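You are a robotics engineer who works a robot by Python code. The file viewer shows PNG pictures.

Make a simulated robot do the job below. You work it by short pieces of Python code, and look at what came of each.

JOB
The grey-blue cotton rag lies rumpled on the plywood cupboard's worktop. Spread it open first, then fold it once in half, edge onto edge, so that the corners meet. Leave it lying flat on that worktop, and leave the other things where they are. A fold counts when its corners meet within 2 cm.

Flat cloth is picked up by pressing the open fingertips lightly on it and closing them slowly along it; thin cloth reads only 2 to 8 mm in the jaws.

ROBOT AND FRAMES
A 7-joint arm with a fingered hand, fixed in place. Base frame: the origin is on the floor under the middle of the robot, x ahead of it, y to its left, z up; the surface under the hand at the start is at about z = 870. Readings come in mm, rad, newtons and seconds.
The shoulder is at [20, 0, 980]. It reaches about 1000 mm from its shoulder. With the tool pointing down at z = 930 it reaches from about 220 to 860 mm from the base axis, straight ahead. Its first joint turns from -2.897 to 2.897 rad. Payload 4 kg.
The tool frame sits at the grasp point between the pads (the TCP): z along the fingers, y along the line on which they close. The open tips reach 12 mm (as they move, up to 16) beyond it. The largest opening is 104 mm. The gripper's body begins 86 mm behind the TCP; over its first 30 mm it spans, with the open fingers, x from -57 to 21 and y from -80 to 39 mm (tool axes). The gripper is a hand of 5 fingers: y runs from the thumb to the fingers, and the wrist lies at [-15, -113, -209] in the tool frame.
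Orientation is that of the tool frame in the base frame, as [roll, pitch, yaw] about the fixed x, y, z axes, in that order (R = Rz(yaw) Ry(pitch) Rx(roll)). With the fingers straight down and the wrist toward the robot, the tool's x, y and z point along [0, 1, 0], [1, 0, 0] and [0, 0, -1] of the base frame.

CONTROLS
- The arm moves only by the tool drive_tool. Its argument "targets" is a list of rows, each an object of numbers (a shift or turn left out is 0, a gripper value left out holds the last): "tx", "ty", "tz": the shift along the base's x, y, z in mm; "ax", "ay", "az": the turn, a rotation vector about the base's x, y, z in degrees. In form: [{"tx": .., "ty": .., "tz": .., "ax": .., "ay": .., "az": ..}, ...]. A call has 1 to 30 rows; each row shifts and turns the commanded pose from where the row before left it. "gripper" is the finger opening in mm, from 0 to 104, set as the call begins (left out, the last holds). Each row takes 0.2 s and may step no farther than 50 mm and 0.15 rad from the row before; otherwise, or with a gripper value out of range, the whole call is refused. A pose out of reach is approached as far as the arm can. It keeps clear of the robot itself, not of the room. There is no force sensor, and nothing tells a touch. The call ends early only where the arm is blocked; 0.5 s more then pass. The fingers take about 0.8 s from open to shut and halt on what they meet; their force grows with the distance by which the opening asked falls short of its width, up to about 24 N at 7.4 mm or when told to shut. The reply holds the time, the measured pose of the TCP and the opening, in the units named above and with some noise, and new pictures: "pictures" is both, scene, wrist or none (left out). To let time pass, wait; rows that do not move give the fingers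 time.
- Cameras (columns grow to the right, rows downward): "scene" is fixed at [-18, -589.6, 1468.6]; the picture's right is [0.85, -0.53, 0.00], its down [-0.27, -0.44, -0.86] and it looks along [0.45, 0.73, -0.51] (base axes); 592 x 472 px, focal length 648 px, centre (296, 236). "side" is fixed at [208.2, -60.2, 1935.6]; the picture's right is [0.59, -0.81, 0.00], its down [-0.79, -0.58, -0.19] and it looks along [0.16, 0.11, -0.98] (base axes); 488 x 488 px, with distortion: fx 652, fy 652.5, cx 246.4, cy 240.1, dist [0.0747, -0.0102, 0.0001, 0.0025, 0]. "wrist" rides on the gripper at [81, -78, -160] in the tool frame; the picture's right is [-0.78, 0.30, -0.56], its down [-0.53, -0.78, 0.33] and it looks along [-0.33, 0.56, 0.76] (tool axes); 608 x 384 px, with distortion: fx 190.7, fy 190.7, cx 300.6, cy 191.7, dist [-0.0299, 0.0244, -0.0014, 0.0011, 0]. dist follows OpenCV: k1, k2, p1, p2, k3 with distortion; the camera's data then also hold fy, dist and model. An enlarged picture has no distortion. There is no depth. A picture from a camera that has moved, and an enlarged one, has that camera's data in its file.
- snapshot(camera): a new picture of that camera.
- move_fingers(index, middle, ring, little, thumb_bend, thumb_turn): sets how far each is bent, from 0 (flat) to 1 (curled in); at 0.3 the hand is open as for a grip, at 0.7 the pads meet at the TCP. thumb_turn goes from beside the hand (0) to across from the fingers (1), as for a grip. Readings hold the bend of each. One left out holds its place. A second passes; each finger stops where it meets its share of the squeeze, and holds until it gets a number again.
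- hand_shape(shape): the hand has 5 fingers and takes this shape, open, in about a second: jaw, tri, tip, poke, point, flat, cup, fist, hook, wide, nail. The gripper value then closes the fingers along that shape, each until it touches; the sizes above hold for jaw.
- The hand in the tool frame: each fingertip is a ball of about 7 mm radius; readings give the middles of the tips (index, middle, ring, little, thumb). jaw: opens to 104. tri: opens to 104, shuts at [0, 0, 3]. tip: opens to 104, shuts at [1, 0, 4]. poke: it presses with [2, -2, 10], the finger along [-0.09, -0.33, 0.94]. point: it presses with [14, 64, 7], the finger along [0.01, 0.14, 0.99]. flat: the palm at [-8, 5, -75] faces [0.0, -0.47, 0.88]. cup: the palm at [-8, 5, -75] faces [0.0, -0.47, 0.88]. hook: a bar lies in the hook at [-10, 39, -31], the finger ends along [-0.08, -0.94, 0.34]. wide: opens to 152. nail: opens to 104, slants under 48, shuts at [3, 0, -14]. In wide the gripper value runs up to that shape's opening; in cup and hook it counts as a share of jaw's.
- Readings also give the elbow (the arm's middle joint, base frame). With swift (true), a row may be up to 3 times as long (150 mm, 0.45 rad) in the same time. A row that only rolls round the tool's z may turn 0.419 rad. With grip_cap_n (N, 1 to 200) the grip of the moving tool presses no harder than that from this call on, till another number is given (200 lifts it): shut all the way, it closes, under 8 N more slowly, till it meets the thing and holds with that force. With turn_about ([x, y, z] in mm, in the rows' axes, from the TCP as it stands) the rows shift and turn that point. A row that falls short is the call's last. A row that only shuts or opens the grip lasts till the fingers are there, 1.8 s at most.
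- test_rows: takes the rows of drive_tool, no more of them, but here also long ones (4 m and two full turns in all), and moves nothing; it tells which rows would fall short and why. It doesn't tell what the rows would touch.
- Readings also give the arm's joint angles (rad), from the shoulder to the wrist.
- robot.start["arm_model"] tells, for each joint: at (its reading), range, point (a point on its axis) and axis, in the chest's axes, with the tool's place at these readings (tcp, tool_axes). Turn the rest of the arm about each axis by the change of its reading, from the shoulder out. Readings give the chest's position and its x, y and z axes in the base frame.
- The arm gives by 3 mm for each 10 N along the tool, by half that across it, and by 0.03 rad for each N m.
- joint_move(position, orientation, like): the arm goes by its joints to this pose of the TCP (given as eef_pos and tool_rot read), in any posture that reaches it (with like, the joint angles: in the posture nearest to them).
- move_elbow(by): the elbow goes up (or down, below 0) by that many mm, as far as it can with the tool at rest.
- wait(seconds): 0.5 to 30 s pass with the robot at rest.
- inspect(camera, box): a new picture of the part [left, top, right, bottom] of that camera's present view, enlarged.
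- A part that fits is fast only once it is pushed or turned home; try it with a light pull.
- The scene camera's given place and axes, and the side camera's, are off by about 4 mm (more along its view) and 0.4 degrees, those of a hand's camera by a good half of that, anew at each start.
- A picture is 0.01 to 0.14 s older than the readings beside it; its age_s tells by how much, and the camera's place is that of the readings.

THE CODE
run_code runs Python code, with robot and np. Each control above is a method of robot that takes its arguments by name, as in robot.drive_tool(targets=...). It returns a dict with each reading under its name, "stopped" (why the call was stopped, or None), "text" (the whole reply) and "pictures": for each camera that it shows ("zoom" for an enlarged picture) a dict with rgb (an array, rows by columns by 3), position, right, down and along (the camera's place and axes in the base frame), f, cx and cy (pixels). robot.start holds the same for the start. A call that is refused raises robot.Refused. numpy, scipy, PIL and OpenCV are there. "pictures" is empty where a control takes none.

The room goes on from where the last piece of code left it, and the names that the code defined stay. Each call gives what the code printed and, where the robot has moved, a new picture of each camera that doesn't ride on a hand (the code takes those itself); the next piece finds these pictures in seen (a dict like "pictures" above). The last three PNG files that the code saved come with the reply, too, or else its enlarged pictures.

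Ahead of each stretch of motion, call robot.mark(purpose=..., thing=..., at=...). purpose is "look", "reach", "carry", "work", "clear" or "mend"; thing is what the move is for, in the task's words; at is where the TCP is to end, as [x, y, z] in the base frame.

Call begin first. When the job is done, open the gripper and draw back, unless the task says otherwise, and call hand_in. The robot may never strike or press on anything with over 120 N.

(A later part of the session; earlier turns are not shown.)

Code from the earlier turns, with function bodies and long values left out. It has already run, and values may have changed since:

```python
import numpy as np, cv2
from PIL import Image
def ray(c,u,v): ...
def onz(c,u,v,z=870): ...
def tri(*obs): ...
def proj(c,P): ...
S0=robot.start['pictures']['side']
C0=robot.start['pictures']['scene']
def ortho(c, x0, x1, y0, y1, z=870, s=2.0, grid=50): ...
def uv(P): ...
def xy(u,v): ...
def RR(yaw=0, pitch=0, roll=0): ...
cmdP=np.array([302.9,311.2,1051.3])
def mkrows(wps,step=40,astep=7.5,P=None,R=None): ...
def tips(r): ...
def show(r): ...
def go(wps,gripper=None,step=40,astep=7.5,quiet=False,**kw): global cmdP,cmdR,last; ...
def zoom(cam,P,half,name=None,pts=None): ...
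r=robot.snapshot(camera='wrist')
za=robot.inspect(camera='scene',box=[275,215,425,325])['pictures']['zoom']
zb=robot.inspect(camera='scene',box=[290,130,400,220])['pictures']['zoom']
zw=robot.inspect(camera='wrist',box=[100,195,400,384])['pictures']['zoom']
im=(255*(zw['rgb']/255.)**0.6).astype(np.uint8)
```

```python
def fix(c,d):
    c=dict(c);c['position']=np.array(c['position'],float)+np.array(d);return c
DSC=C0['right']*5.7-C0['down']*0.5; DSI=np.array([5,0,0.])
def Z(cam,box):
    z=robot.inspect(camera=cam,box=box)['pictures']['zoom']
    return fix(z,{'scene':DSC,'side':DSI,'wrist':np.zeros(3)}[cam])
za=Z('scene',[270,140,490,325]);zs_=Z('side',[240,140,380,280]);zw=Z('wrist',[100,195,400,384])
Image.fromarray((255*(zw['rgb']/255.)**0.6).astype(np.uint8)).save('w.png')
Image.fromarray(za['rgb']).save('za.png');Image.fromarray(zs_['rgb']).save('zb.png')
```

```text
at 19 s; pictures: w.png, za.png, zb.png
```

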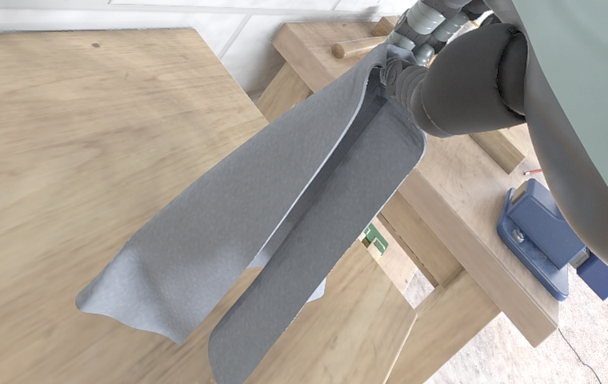

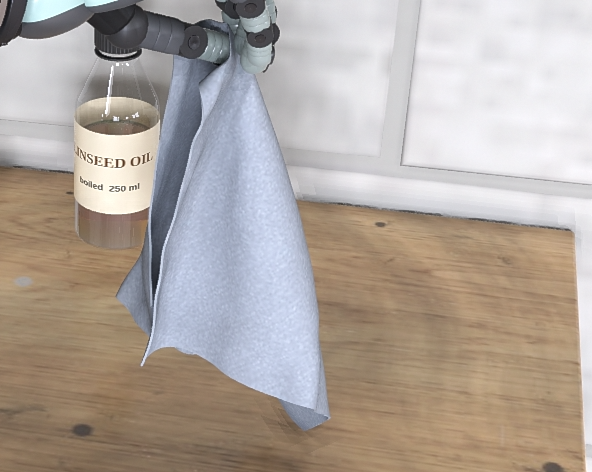

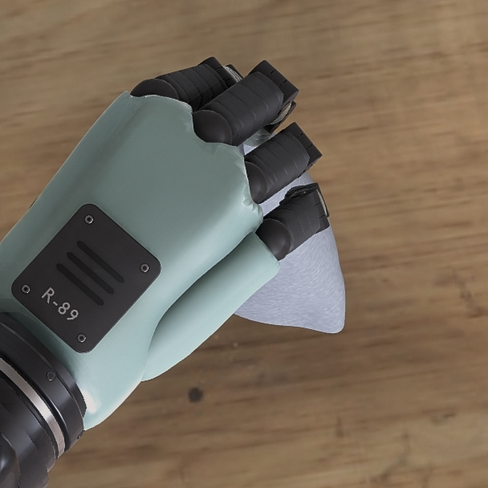

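```python
print('left lobe',tri((zw,76,305),(za,117,295)))
print('D',tri((zw,180,345),(za,152,338)))
print('B',tri((zw,222,392),(za,142,365)))
print('right lobe',tri((zs_,340,332),(za,330,417)), tri((zw,323,296),(za,330,417)))
print('lowest',onz(za,306,431,872),onz(za,306,431,885))
print('A tip',tri((zw,425,140),(za,198,80)),tri((zw,425,140),(za,175,58)))
for p in ([470,0,875],[450,25,875],[430,30,940],[410,20,940]): print(p,proj(zw,p),proj(za,p),proj(zs_,p))
```

```text
left lobe (array([431.9,  89. , 949.9]), [0.4, 0.4])
D (array([420.6,  37.1, 952.7]), [1.5, 1.5])
B (array([400.2,  14.1, 956.7]), [0.2, 0.2])
right lobe (array([466.2, -57.4, 940.4]), [5.4, 5.4]) (array([467.4, -60.1, 939.3]), [3.8, 3.8])
lowest [513.39789761   6.40062243 872.        ] [501.93549348  -6.6374923  885.        ]
A tip (array([ 422.5,    7.1, 1118.6]), [4.3, 4.3]) (array([ 413.6,   16.4, 1126.8]), [6.5, 6.5])
[470, 0, 875] [200.21310468 327.85253547] [253.83066289 456.66072776] [237.36199819 279.70529177]
[450, 25, 875] [153.16051359 360.26809859] [200.44976364 445.19182717] [170.43205721 282.68546393]
[430, 30, 940] [188.56503619 335.71094042] [170.3089467  359.50514347] [144.75064392 279.25179081]
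[410, 20, 940] [197.49333324 385.05033155] [150.51832627 379.28135879] [137.01568594 327.42437871]
at 19 s; pictures: none, as the robot has not moved
```

```python
wp1=[([430,24,1148],RR(-6,39),22),([330,20,1152],RR(-3,22),25),([300,20,1148],RR(-2,18),15)]
wp2=[([380,20,1110],RR(0,10)),([480,20,1030],RR(0,-2)),([570,20,940],RR(0,-14)),([620,20,890],RR(0,-15))]
rows,_,_=mkrows([w[:2] for w in wp1+wp2],step=400,astep=90)
print(robot.test_rows(targets=rows)['text'])
robot.mark(purpose='work',thing='rag',at=[300,20,1148])
r=go(wp1)
za=Z('scene',[130,140,390,380]);zw=Z('wrist',[100,195,400,384])
Image.fromarray((255*(zw['rgb']/255.)**0.6).astype(np.uint8)).save('w.png')
Image.fromarray(za['rgb']).save('za.png')
```

```text
every row is in reach
fingertips at the last pose, as now bent (base frame): [[629.0, 21.0, 883.0], [626.0, 9.0, 884.0], [621.0, -8.0, 890.0], [627.0, -23.0, 900.0], [616.0, 17.0, 890.0]]
t 22.8 pos [299.4, 19.9, 1147.2] cmd [ 300.   20. 1148.] w 0.6 stopped None
 tips [[310.2, 21.5, 1146.7], [307.7, 9.4, 1145.5], [299.3, -7.4, 1147.0], [297.5, -22.1, 1160.1], [295.9, 17.5, 1144.9]]
 q [0.958, -0.918, 0.304, 2.19, -2.279, -1.084, 2.403] elbow [-154.4, 244.9, 1211.0] bend [0.67, 0.7, 0.71, 0.71, 0.7, 1.0]
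at 23 s; pictures: scene, side, w.png, za.png
```

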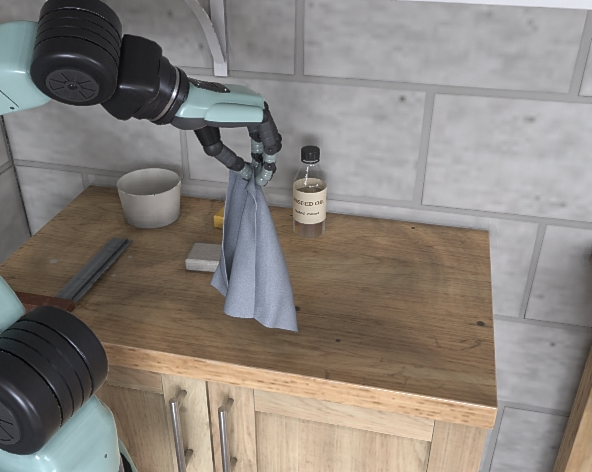

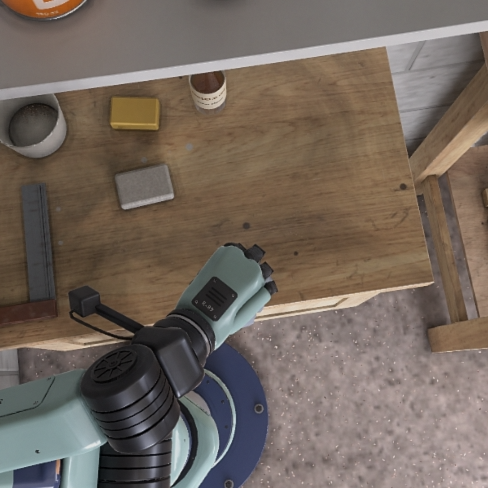

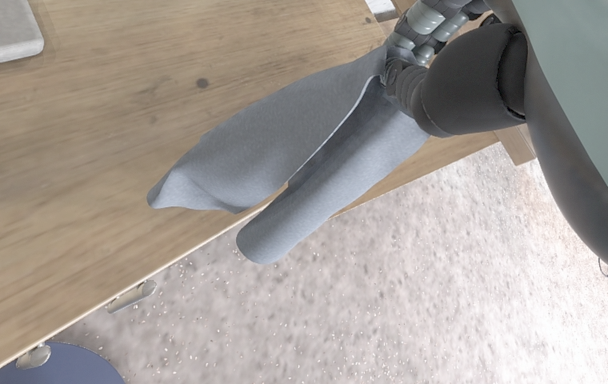

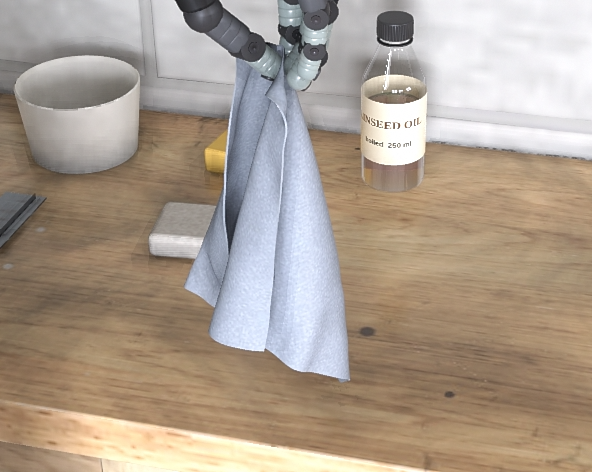

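```python
rows,_,_=mkrows([w[:2] for w in wp2],step=400,astep=90)
print(robot.test_rows(targets=rows)['text'])
import time; time.sleep(1.5)
za=Z('scene',[160,150,390,345]);zw=Z('wrist',[140,195,340,350]);zs_=Z('side',[180,230,300,350])
Image.fromarray((255*(zw['rgb']/255.)**0.6).astype(np.uint8)).save('w.png')
Image.fromarray(za['rgb']).save('za.png');Image.fromarray(zs_['rgb']).save('zb.png')
```

```text
every row is in reach
fingertips at the last pose, as now bent (base frame): [[629.0, 21.0, 884.0], [626.0, 9.0, 884.0], [621.0, -8.0, 890.0], [627.0, -23.0, 901.0], [616.0, 17.0, 890.0]]
at 26 s; pictures: scene, side, w.png, za.png, zb.png
```

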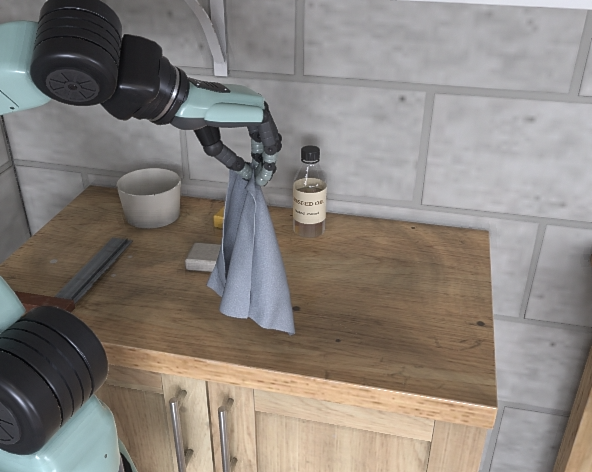

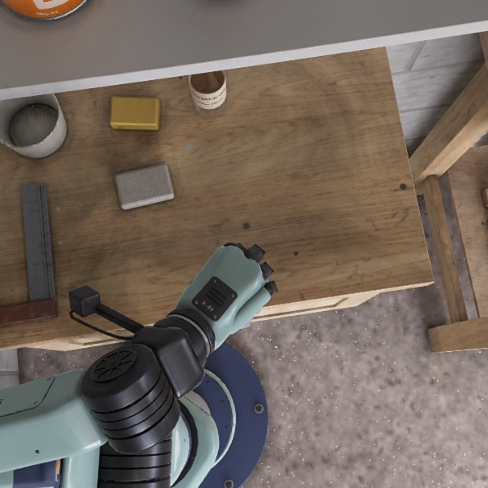

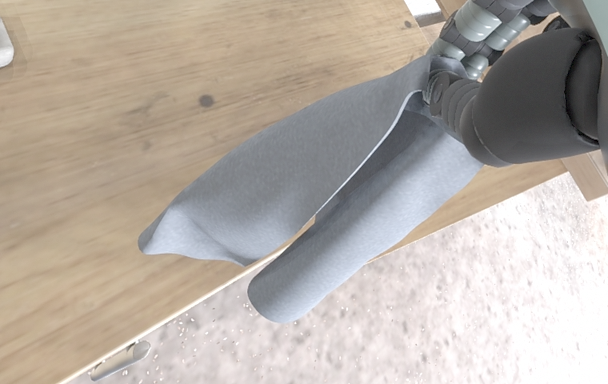

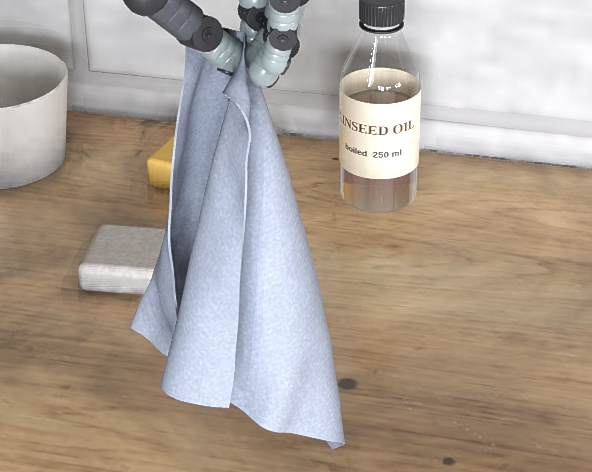

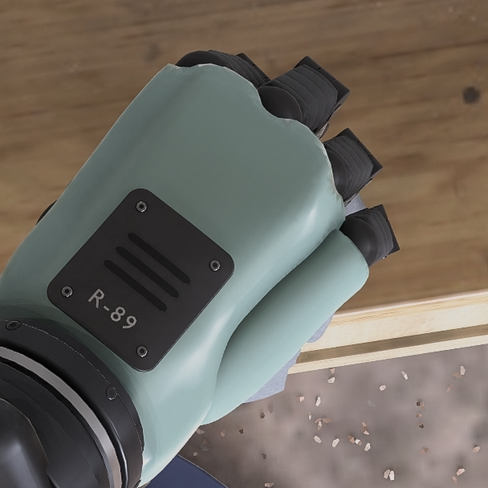

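```python
robot.mark(purpose='work',thing='rag',at=[620,22,895])
r=go([([345,22,1135],RR(0,14),24),([400,22,1100],RR(0,9),24),([480,22,1035],RR(0,2),27),([530,22,990],RR(0,-3),24)])
za=Z('scene',[250,170,480,370]);zw=Z('wrist',[100,160,400,384]);zs_=Z('side',[200,130,380,310])
Image.fromarray((255*(zw['rgb']/255.)**0.6).astype(np.uint8)).save('w.png')
Image.fromarray(za['rgb']).save('za.png');Image.fromarray(zs_['rgb']).save('zb.png')
```

```text
t 29.1 pos [528.4, 22.0, 989.7] cmd [530.  22. 990.] w 0.6 stopped None
 tips [[538.2, 24.0, 985.4], [535.9, 11.8, 985.0], [529.3, -5.3, 989.1], [532.8, -20.0, 1001.8], [525.9, 20.1, 988.2]]
 q [2.026, -0.482, 1.733, 1.824, -2.288, -0.756, 2.512] elbow [95.9, 159.0, 1315.4] bend [0.67, 0.7, 0.71, 0.71, 0.7, 1.0]
at 29 s; pictures: scene, side, w.png, za.png, zb.png
```

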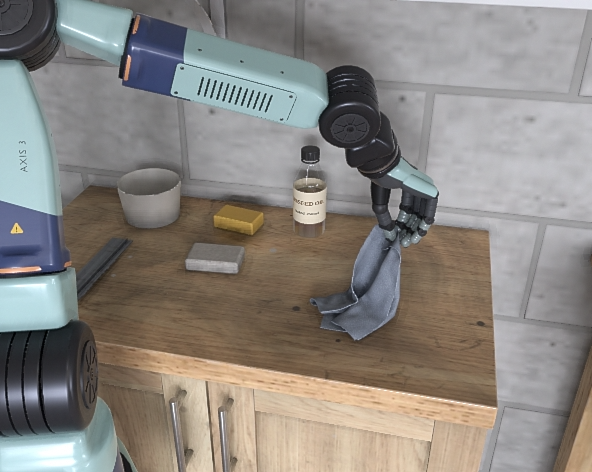

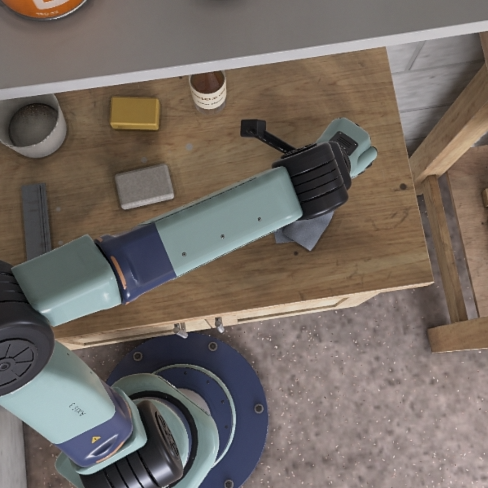

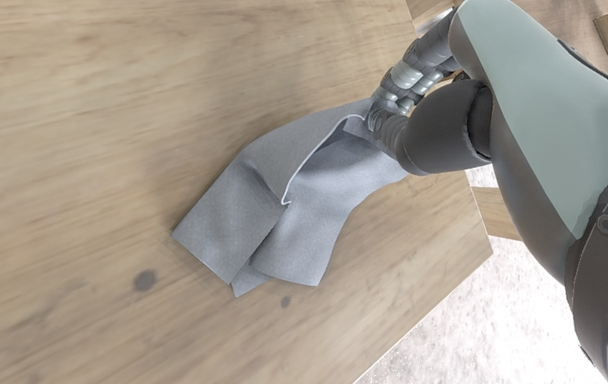

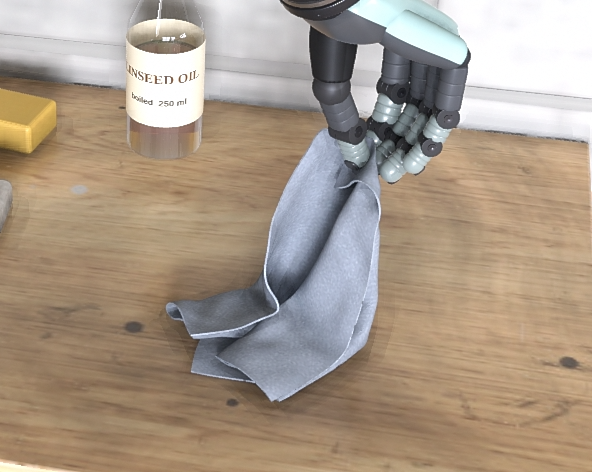

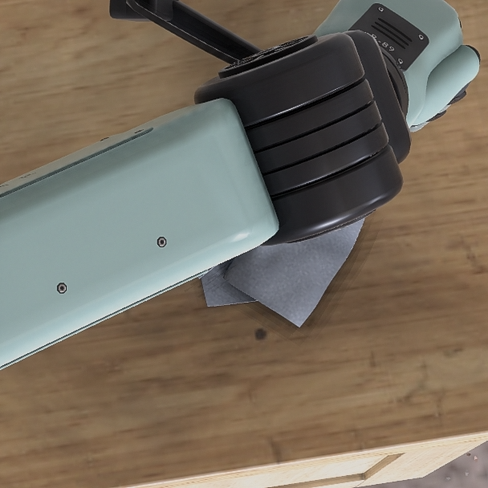

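```python
robot.mark(purpose='work',thing='rag',at=[628,22,893])
r=go([([580,22,940],RR(0,-7),24),([612,22,908],RR(0,-10),20),([628,22,893],RR(0,-10),12)])
za=Z('scene',[280,190,480,360]);zw=Z('wrist',[100,160,400,384])
Image.fromarray((255*(zw['rgb']/255.)**0.6).astype(np.uint8)).save('w.png')
Image.fromarray(za['rgb']).save('za.png')
```

```text
t 31.4 pos [628.4, 22.8, 890.7] cmd [628.  22. 893.] w 0.6 stopped None
 tips [[637.6, 24.8, 885.2], [635.2, 12.6, 885.1], [629.1, -4.5, 890.0], [634.1, -19.3, 902.2], [625.8, 20.9, 889.5]]
 q [2.452, -0.822, 2.07, 1.525, -2.1, -0.845, 2.498] elbow [237.3, 176.0, 1240.6] bend [0.67, 0.7, 0.71, 0.71, 0.7, 1.0]
at 31 s; pictures: scene, side, w.png, za.png
```

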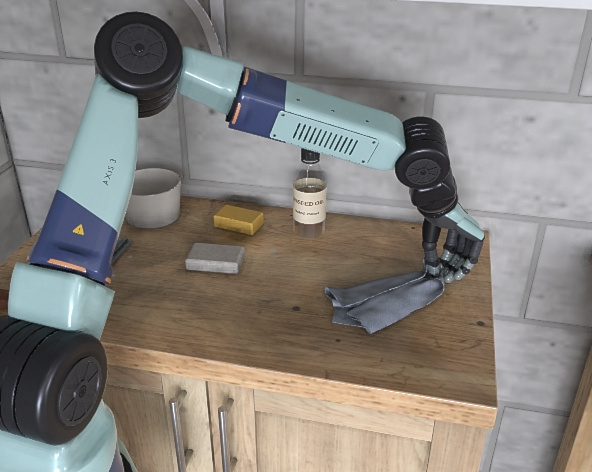

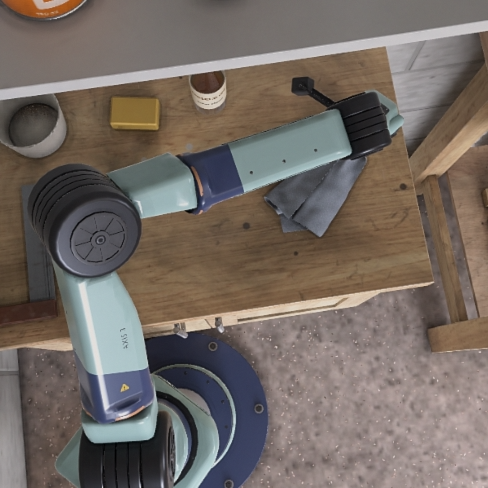

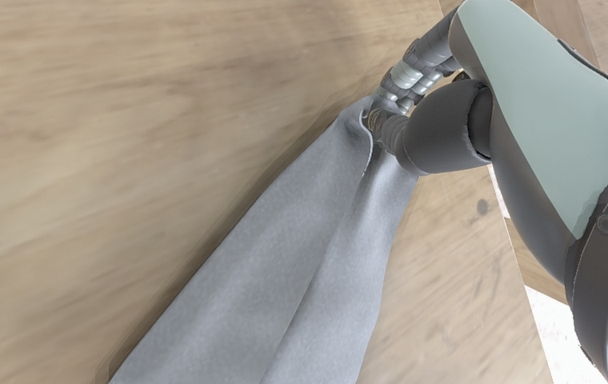

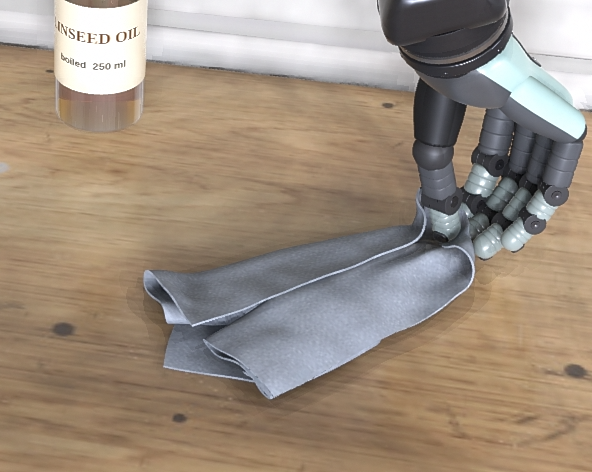

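```python
robot.mark(purpose='clear',thing='rag',at=[590,-5,975])
r=go([([630,22,893],None)],gripper=20,quiet=True)
r=go([([634,22,915],RR(0,-8),12),([625,15,950],RR(3,-4),25),([590,-5,975],RR(8,0),30)],gripper=30)
za=Z('scene',[300,240,480,360]);zw=Z('wrist',[120,160,400,384]);zs_=Z('side',[230,110,390,270])
Image.fromarray((255*(zw['rgb']/255.)**0.6).astype(np.uint8)).save('w.png')
Image.fromarray(za['rgb']).save('za.png');Image.fromarray(zs_['rgb']).save('zb.png')
```

```text
t 34.0 pos [589.7, -6.7, 975.1] cmd [590.  -5. 975.] w 28.1 stopped None
 tips [[610.0, 3.0, 971.4], [613.4, -15.6, 972.1], [615.9, -29.6, 975.1], [619.4, -46.0, 986.9], [566.7, -9.8, 971.9]]
 q [2.388, -0.538, 2.014, 1.688, -2.103, -0.773, 2.215] elbow [162.2, 132.1, 1305.2] bend [0.59, 0.59, 0.59, 0.59, 0.59, 1.0]
at 34 s; pictures: scene, side, w.png, za.png, zb.png
```

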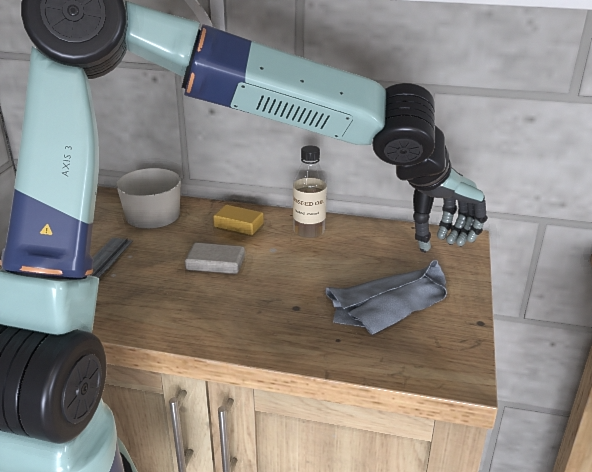

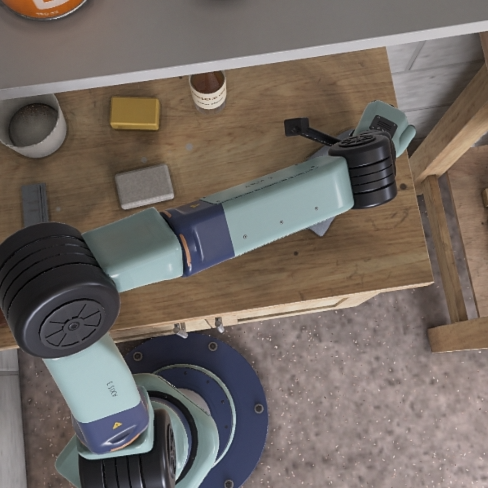

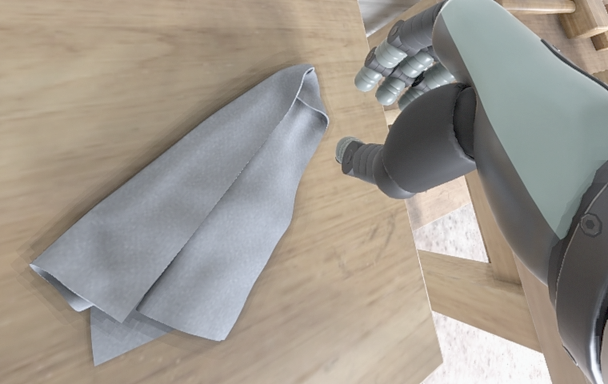

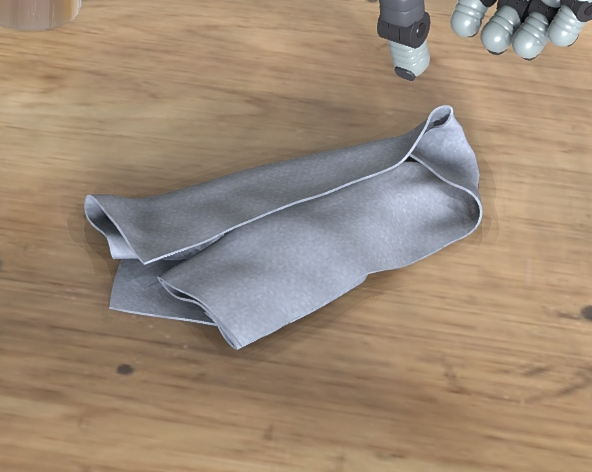

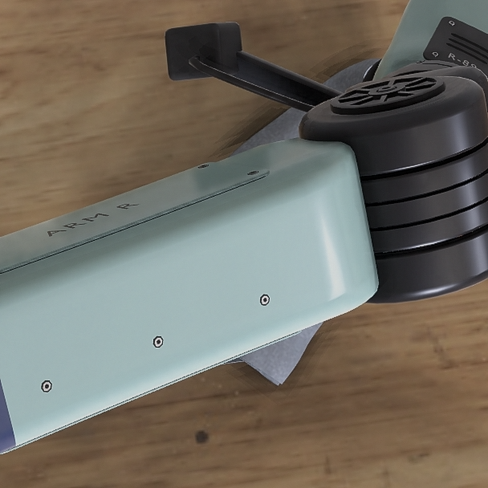

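```python
print('B',tri((zw,222,340),(za,238,348),(zs_,279,385)))
print('D',tri((zw,121,321),(za,145,263)))
print('C',tri((zw,95,366),(za,110,308)))
print('Lfold',tri((zw,30,264),(za,86,200)))
print('Zfold',tri((zw,136,309),(za,160,279)))
print('A1',tri((zw,313,66),(za,448,107)));print('A2',tri((zw,329,122),(za,481,210)))
zb1=Z('scene',[318,280,393,340]);zb2=Z('scene',[395,255,460,315]);zb3=Z('wrist',[125,265,245,340])
Image.fromarray(zb1['rgb']).save('za.png');Image.fromarray(zb2['rgb']).save('zb.png');Image.fromarray((255*(zb3['rgb']/255.)**0.6).astype(np.uint8)).save('w.png')
```

```text
B (array([461.8, -32.9, 872.6]), [0.7, 0.5, 0.7])
D (array([453.6,  26.2, 884.4]), [0.3, 0.3])
C (array([432. ,  21.4, 870.8]), [0.6, 0.6])
Lfold (array([457.8,  79.3, 885.2]), [0.8, 0.8])
Zfold (array([458.9,  22. , 876. ]), [0.0, 0.0])
A1 (array([631.3,  26.2, 907.6]), [0.0, 0.0])
A2 (array([614.9, -18.4, 879.8]), [0.5, 0.5])
at 34 s; pictures: za.png, zb.png, w.png
```

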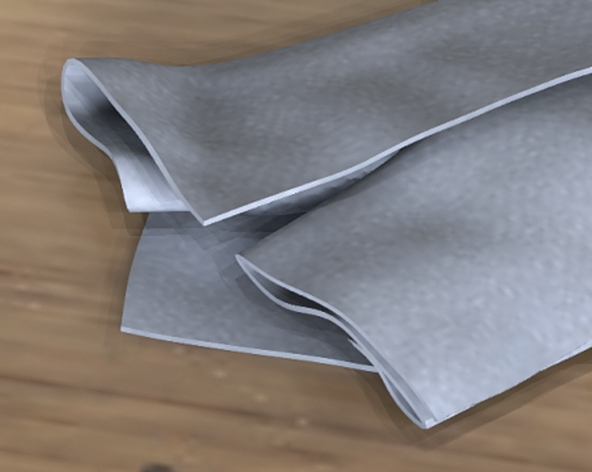

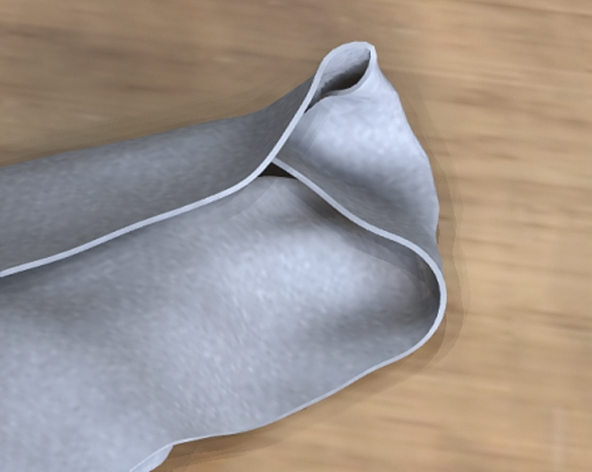

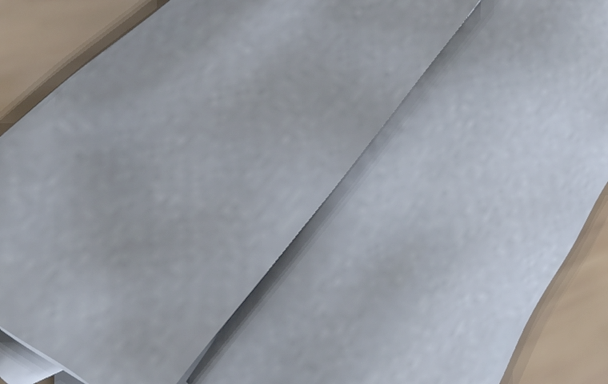

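```python
zb1=Z('scene',[320,282,365,318]);zb2=Z('scene',[340,302,390,342]);zb3=Z('wrist',[125,275,245,384])
Image.fromarray(zb1['rgb']).save('za.png');Image.fromarray(zb2['rgb']).save('zb.png');Image.fromarray((255*(zb3['rgb']/255.)**0.6).astype(np.uint8)).resize((1216,768),Image.BICUBIC).save('w.png')
```

```text
at 34 s; pictures: za.png, zb.png, w.png
```

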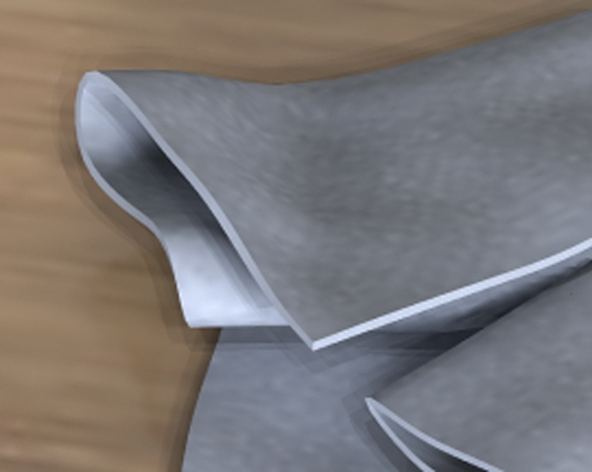

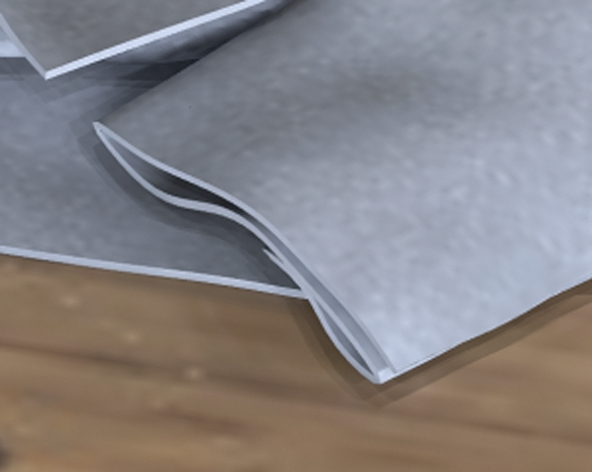

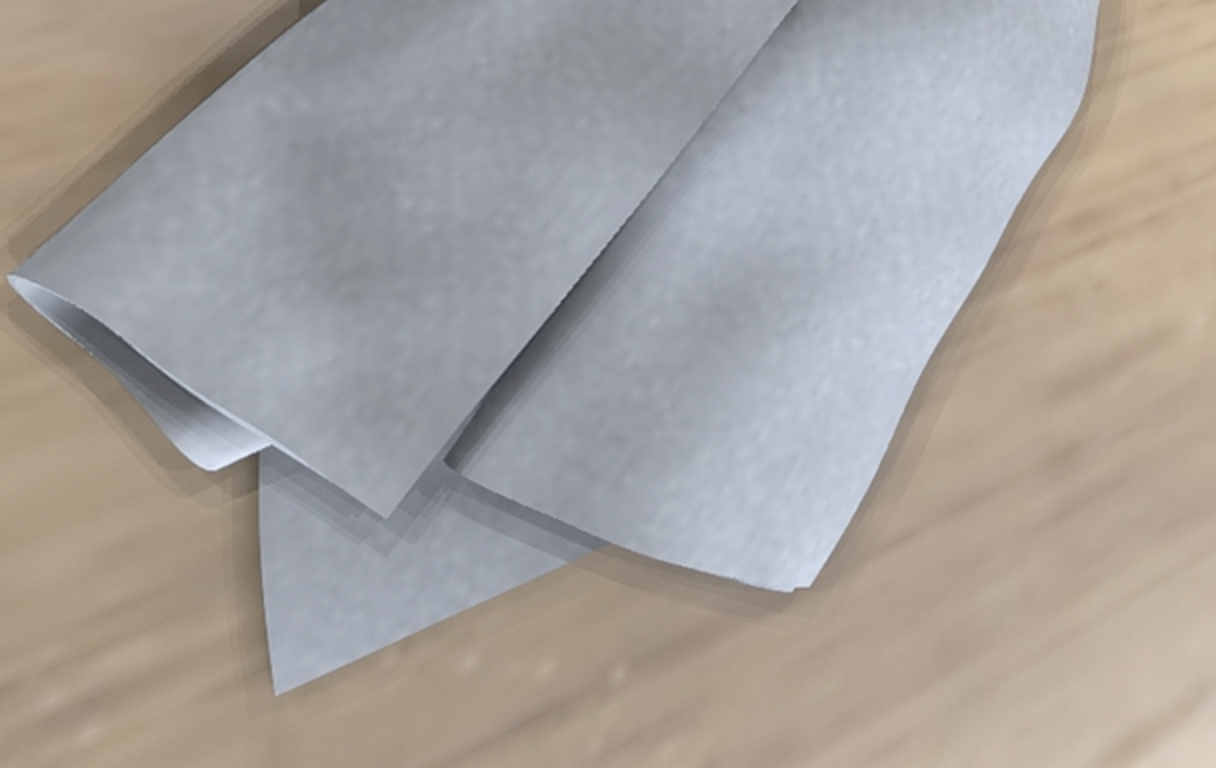

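```python
def epi(c1,p1,c2,poly):
    best=None
    poly=np.array(poly,float)
    for a,b_ in zip(poly[:-1],poly[1:]):
        for t in np.linspace(0,1,60):
            q=a+(b_-a)*t
            p,d=ray(c1,*p1);p2,d2=ray(c2,*q);n=np.cross(d,d2);e=abs((p2-p)@n)/np.linalg.norm(n)
            if best is None or e<best[0]: best=(e,q)
    return tri((c1,*p1),(c2,*best[1]))
hem=np.array([(388,517),(270,443),(130,350),(10,275)])/2
for p in [(315,347),(290,320),(262,285),(200,190),(130,100)]: print(epi(zb1,p,zb3,hem))
print('low fold',tri((zb1,190,325),(zb3,105,234)))
print('Z tip',tri((zb2,96,124),(zb3,223,231)))
wp=[([452,26,925],RR(25,25)),([474,42,893],RR(25,25)),([490,60,950],RR(40,15)),([515,105,950],RR(65,0)),([535,150,895],RR(90,-10))]
rows,_,_=mkrows(wp,step=400,astep=90)
print(robot.test_rows(targets=rows)['text'])
```

```text
(array([453.4,  26.8, 883.7]), [0.0, 0.0])
(array([453.9,  32.5, 883.7]), [0.0, 0.0])
(array([454.5,  39. , 884.2]), [0.0, 0.0])
(array([456.6,  54.6, 887.1]), [0.0, 0.0])
(array([458.5,  71.6, 888.8]), [0.0, 0.0])
low fold (array([449.2,  45.6, 876.4]), [0.2, 0.2])
Z tip (array([458.5,  22.3, 877. ]), [0.5, 0.5])
every row is in reach
fingertips at the last pose, as now bent (base frame): [[529.0, 170.0, 887.0], [547.0, 171.0, 888.0], [562.0, 171.0, 891.0], [578.0, 175.0, 903.0], [535.0, 126.0, 896.0]]
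at 34 s; pictures: scene, side
```

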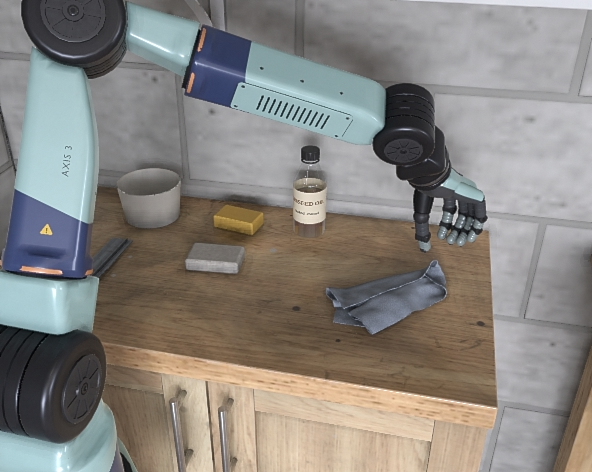

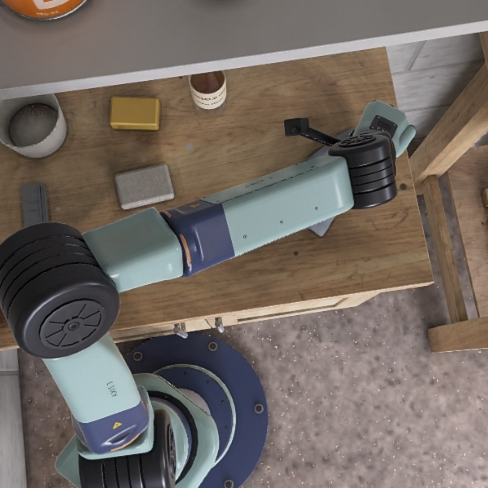

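```python
def looks(P,h1=40,h2=45,side=False):
    global za,zw,zs_
    u,v=proj(fix(C0,DSC),P);hw=h1*592/472
    za=Z('scene',[int(u-hw),int(v-h1),int(u+hw),int(v+h1)])
    w=robot.snapshot(camera='wrist')['pictures']['wrist'];u,v=proj(w,P);hw=h2*608/384
    l=int(np.clip(u-hw,0,608-2*hw));t=int(np.clip(v-h2,0,384-2*h2))
    zw=Z('wrist',[l,t,int(l+2*hw),int(t+2*h2)])
    Image.fromarray(za['rgb']).save('za.png');Image.fromarray((255*(zw['rgb']/255.)**0.65).astype(np.uint8)).save('w.png')
    if side:
        u,v=proj(fix(S0,DSI),P);h=side
        zs_=Z('side',[int(u-h),int(v-h),int(u+h),int(v+h)]);Image.fromarray(zs_['rgb']).save('zb.png')
robot.mark(purpose='reach',thing='rag',at=[464,42,887])
r=go([([490,30,945],RR(22,5),35),([463,41,908],RR(25,6),24),([463,41,894],None,14)],gripper=35)
looks([465,40,885],32,50)
```

```text
t 35.9 pos [462.0, 41.2, 894.6] cmd [463.  41. 894.] w 34.4 stopped None
 tips [[481.9, 57.8, 892.7], [488.0, 41.7, 893.0], [496.4, 26.9, 897.7], [503.1, 13.5, 908.9], [440.0, 31.1, 889.0]]
 q [2.33, -0.253, 2.15, 2.194, -1.703, -0.565, 1.414] elbow [83.0, 67.4, 1345.7] bend [0.56, 0.57, 0.57, 0.56, 0.57, 1.0]
at 36 s; pictures: scene, side, za.png, w.png
```

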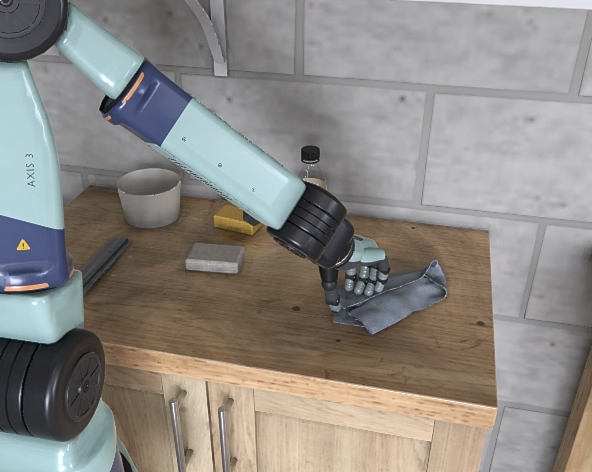

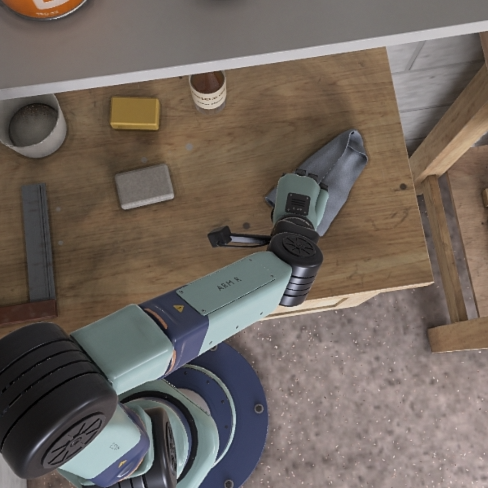

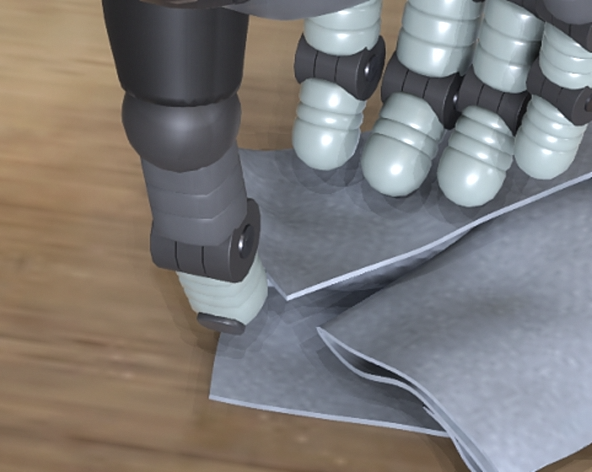

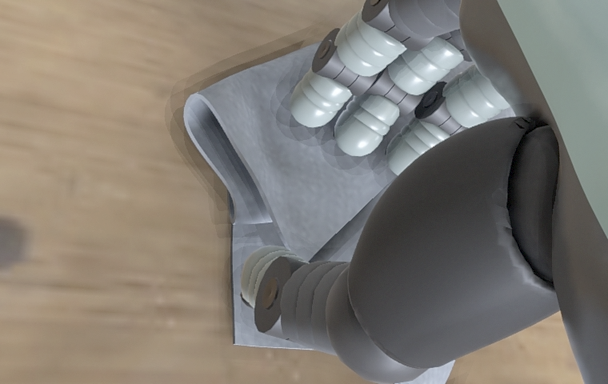

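```python
r=go([([465,42,886],None,8)],quiet=True)
r=go([([465,42,886],None)],gripper=16)
looks([465,40,885],26,45)
```

```text
t 37.6 pos [464.3, 40.9, 886.1] cmd [465.  42. 886.] w 18.0 stopped None
 tips [[474.4, 52.1, 884.4], [481.8, 37.5, 884.1], [488.4, 22.0, 887.1], [495.5, 9.0, 899.3], [454.1, 37.7, 882.9]]
 q [2.302, -0.305, 2.11, 2.196, -1.634, -0.6, 1.367] elbow [96.7, 82.7, 1340.0] bend [0.65, 0.65, 0.65, 0.65, 0.63, 1.0]
at 38 s; pictures: scene, side, za.png, w.png
```

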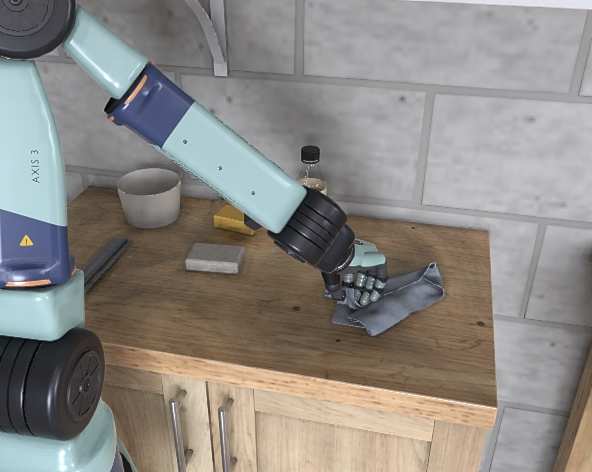

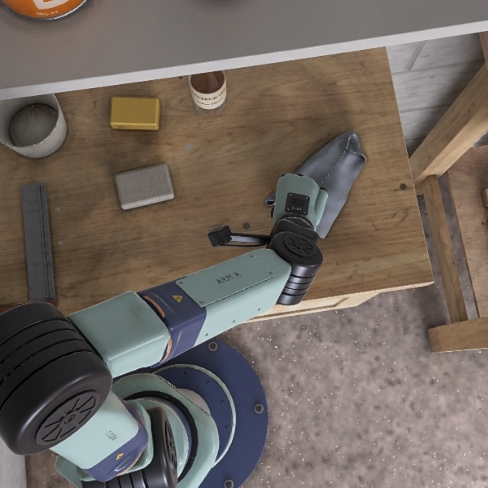

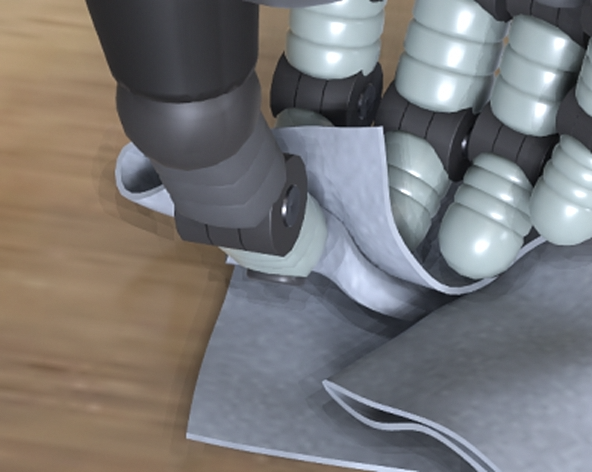

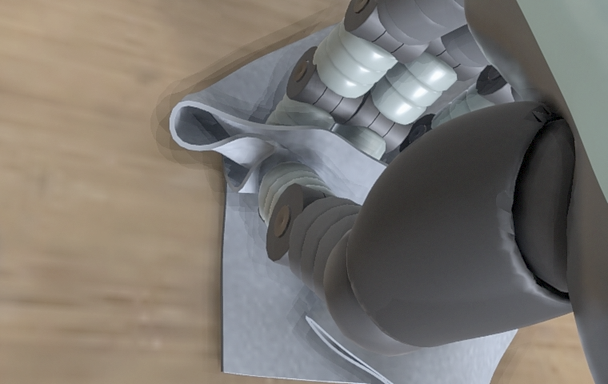

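```python
print('low fold tip',tri((za,227,262),(zw,239,192)))
for p in [(383,127),(330,127),(290,127)]:
    print(p,epi(za,p,zw,[(200,103),(240,124),(310,127),(385,165),(420,190)]))
for P in [(468,25,897),(468,25,890),(466,35,885),(466,35,880),(466,25,880)]: print(P,proj(za,P).round(),proj(zw,P).round())
print([proj(za,t).round() for t in tips(last)])
zc=Z('wrist',[262,228,326,268]);Image.fromarray((255*(zc['rgb']/255.)**0.65).astype(np.uint8)).resize((1216,768),Image.BICUBIC).save('w.png')
```

```text
low fold tip (array([456.4,  50.4, 877. ]), [1.0, 1.0])
(383, 127) (array([470.7,  28.6, 911.9]), [1.3, 1.3])
(330, 127) (array([467.9,  37.9, 908.8]), [0.0, 0.0])
(290, 127) (array([466.2,  46.6, 904.1]), [0.0, 0.0])
(468, 25, 897) [373. 225.] [385. 224.]
(468, 25, 890) [371. 259.] [366. 231.]
(466, 35, 885) [325. 257.] [323. 208.]
(466, 35, 880) [323. 281.] [311. 213.]
(466, 25, 880) [359. 312.] [336. 246.]
[array([306., 192.]), array([393., 223.]), array([481., 244.]), array([568., 210.]), array([256., 281.])]
at 38 s; pictures: w.png
```

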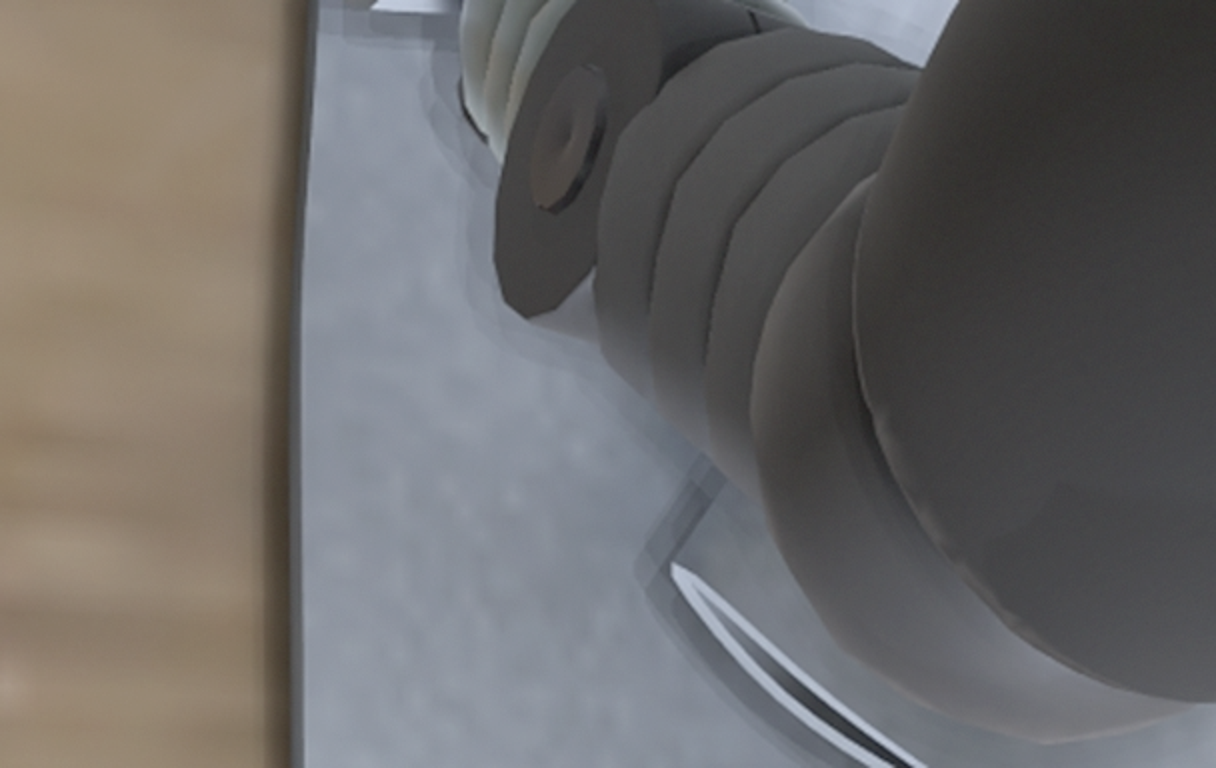

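```python
r=go([([465,42,896],None,6)])
looks([465,40,890],26,45)
```

```text
t 39.0 pos [466.2, 41.6, 896.0] cmd [465.  42. 896.] w 16.8 stopped None
 tips [[477.0, 53.5, 894.0], [485.0, 37.6, 895.2], [491.5, 23.2, 896.9], [497.5, 9.9, 909.4], [451.5, 34.9, 890.7]]
 q [2.274, -0.279, 2.084, 2.183, -1.695, -0.592, 1.424] elbow [87.6, 83.3, 1343.7] bend [0.65, 0.64, 0.64, 0.64, 0.63, 1.0]
at 39 s; pictures: scene, side, za.png, w.png
```

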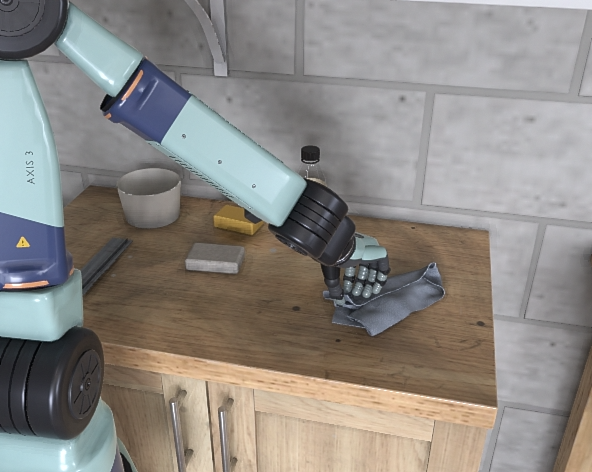

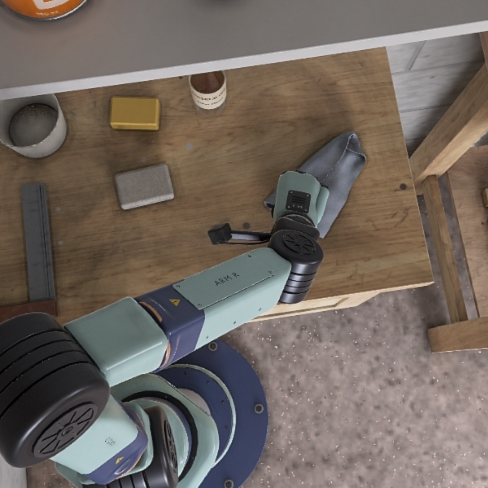

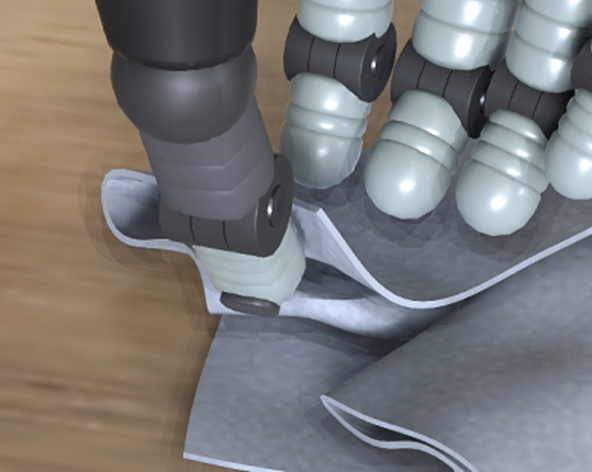

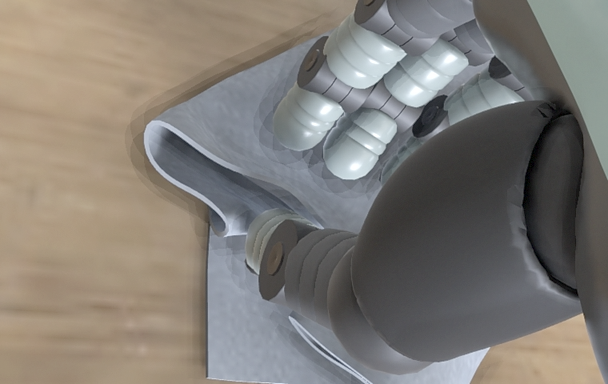

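```python
r=go([([466,42,894],None),([466,42,894],None)],gripper=0)
print(r['fingertips'])
looks([465,40,890],26,45)
```

```text
t 39.9 pos [466.1, 40.9, 893.3] cmd [466.  42. 894.] w 0.0 stopped None
 tips [[469.9, 48.9, 890.1], [475.0, 33.0, 890.5], [480.3, 16.8, 892.5], [485.9, 2.2, 905.6], [459.1, 37.1, 889.4]]
 q [2.283, -0.291, 2.091, 2.183, -1.676, -0.599, 1.408] elbow [93.0, 82.6, 1341.8] bend [0.69, 0.71, 0.71, 0.71, 0.7, 1.0]
[[5.6, 6.5, 3.9], [-10.9, 4.4, 3.3], [-27.9, 2.6, 1.0], [-43.4, 2.8, -12.1], [-0.5, -8.3, 3.1]]
at 40 s; pictures: scene, side, za.png, w.png
```

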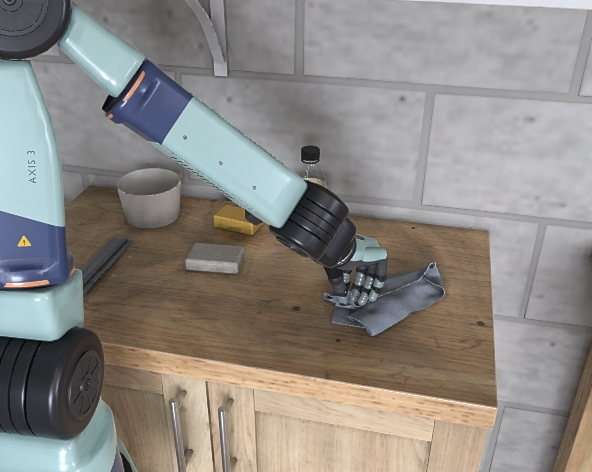

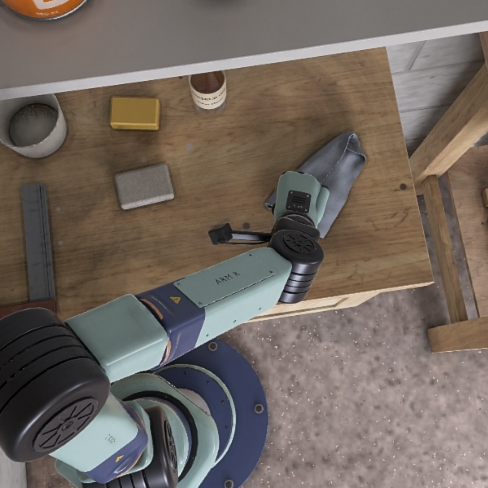

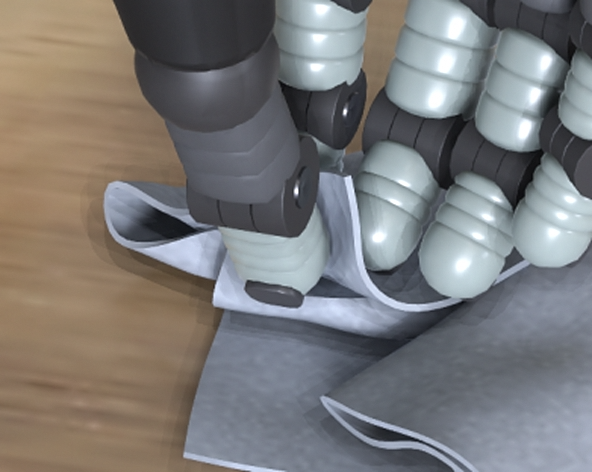

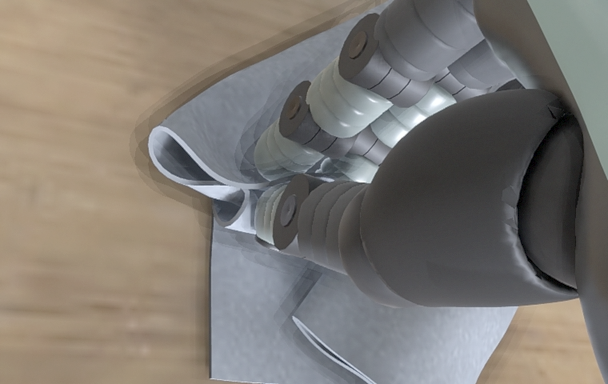

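```python
wp=[([470,46,920],RR(30,6),15),([484,70,948],RR(48,3),20),([508,112,948],RR(72,0),20),([525,140,925],RR(88,-4),18)]
rows,_,_=mkrows([w[:2] for w in wp]+[([535,160,890],RR(100,-10))],step=400,astep=90)
print(robot.test_rows(targets=rows)['text'])
robot.mark(purpose='work',thing='rag',at=[535,158,890])
r=go(wp)
looks([520,70,890],75,95,side=90)
```

```text
every row is in reach
fingertips at the last pose, as now bent (base frame): [[528.0, 161.0, 885.0], [544.0, 163.0, 885.0], [563.0, 164.0, 890.0], [577.0, 171.0, 901.0], [537.0, 153.0, 887.0]]
t 43.7 pos [523.6, 140.8, 923.6] cmd [525. 140. 925.] w 0.0 stopped None
 tips [[516.5, 142.9, 919.1], [532.1, 143.7, 920.1], [552.1, 138.6, 923.7], [566.3, 142.8, 935.2], [525.1, 136.9, 921.2]]
 q [2.391, -0.717, 2.129, 1.55, -1.963, -1.459, 1.11] elbow [203.3, 168.0, 1269.4] bend [0.7, 0.71, 0.72, 0.72, 0.7, 1.0]
at 44 s; pictures: scene, side, za.png, w.png, zb.png
```

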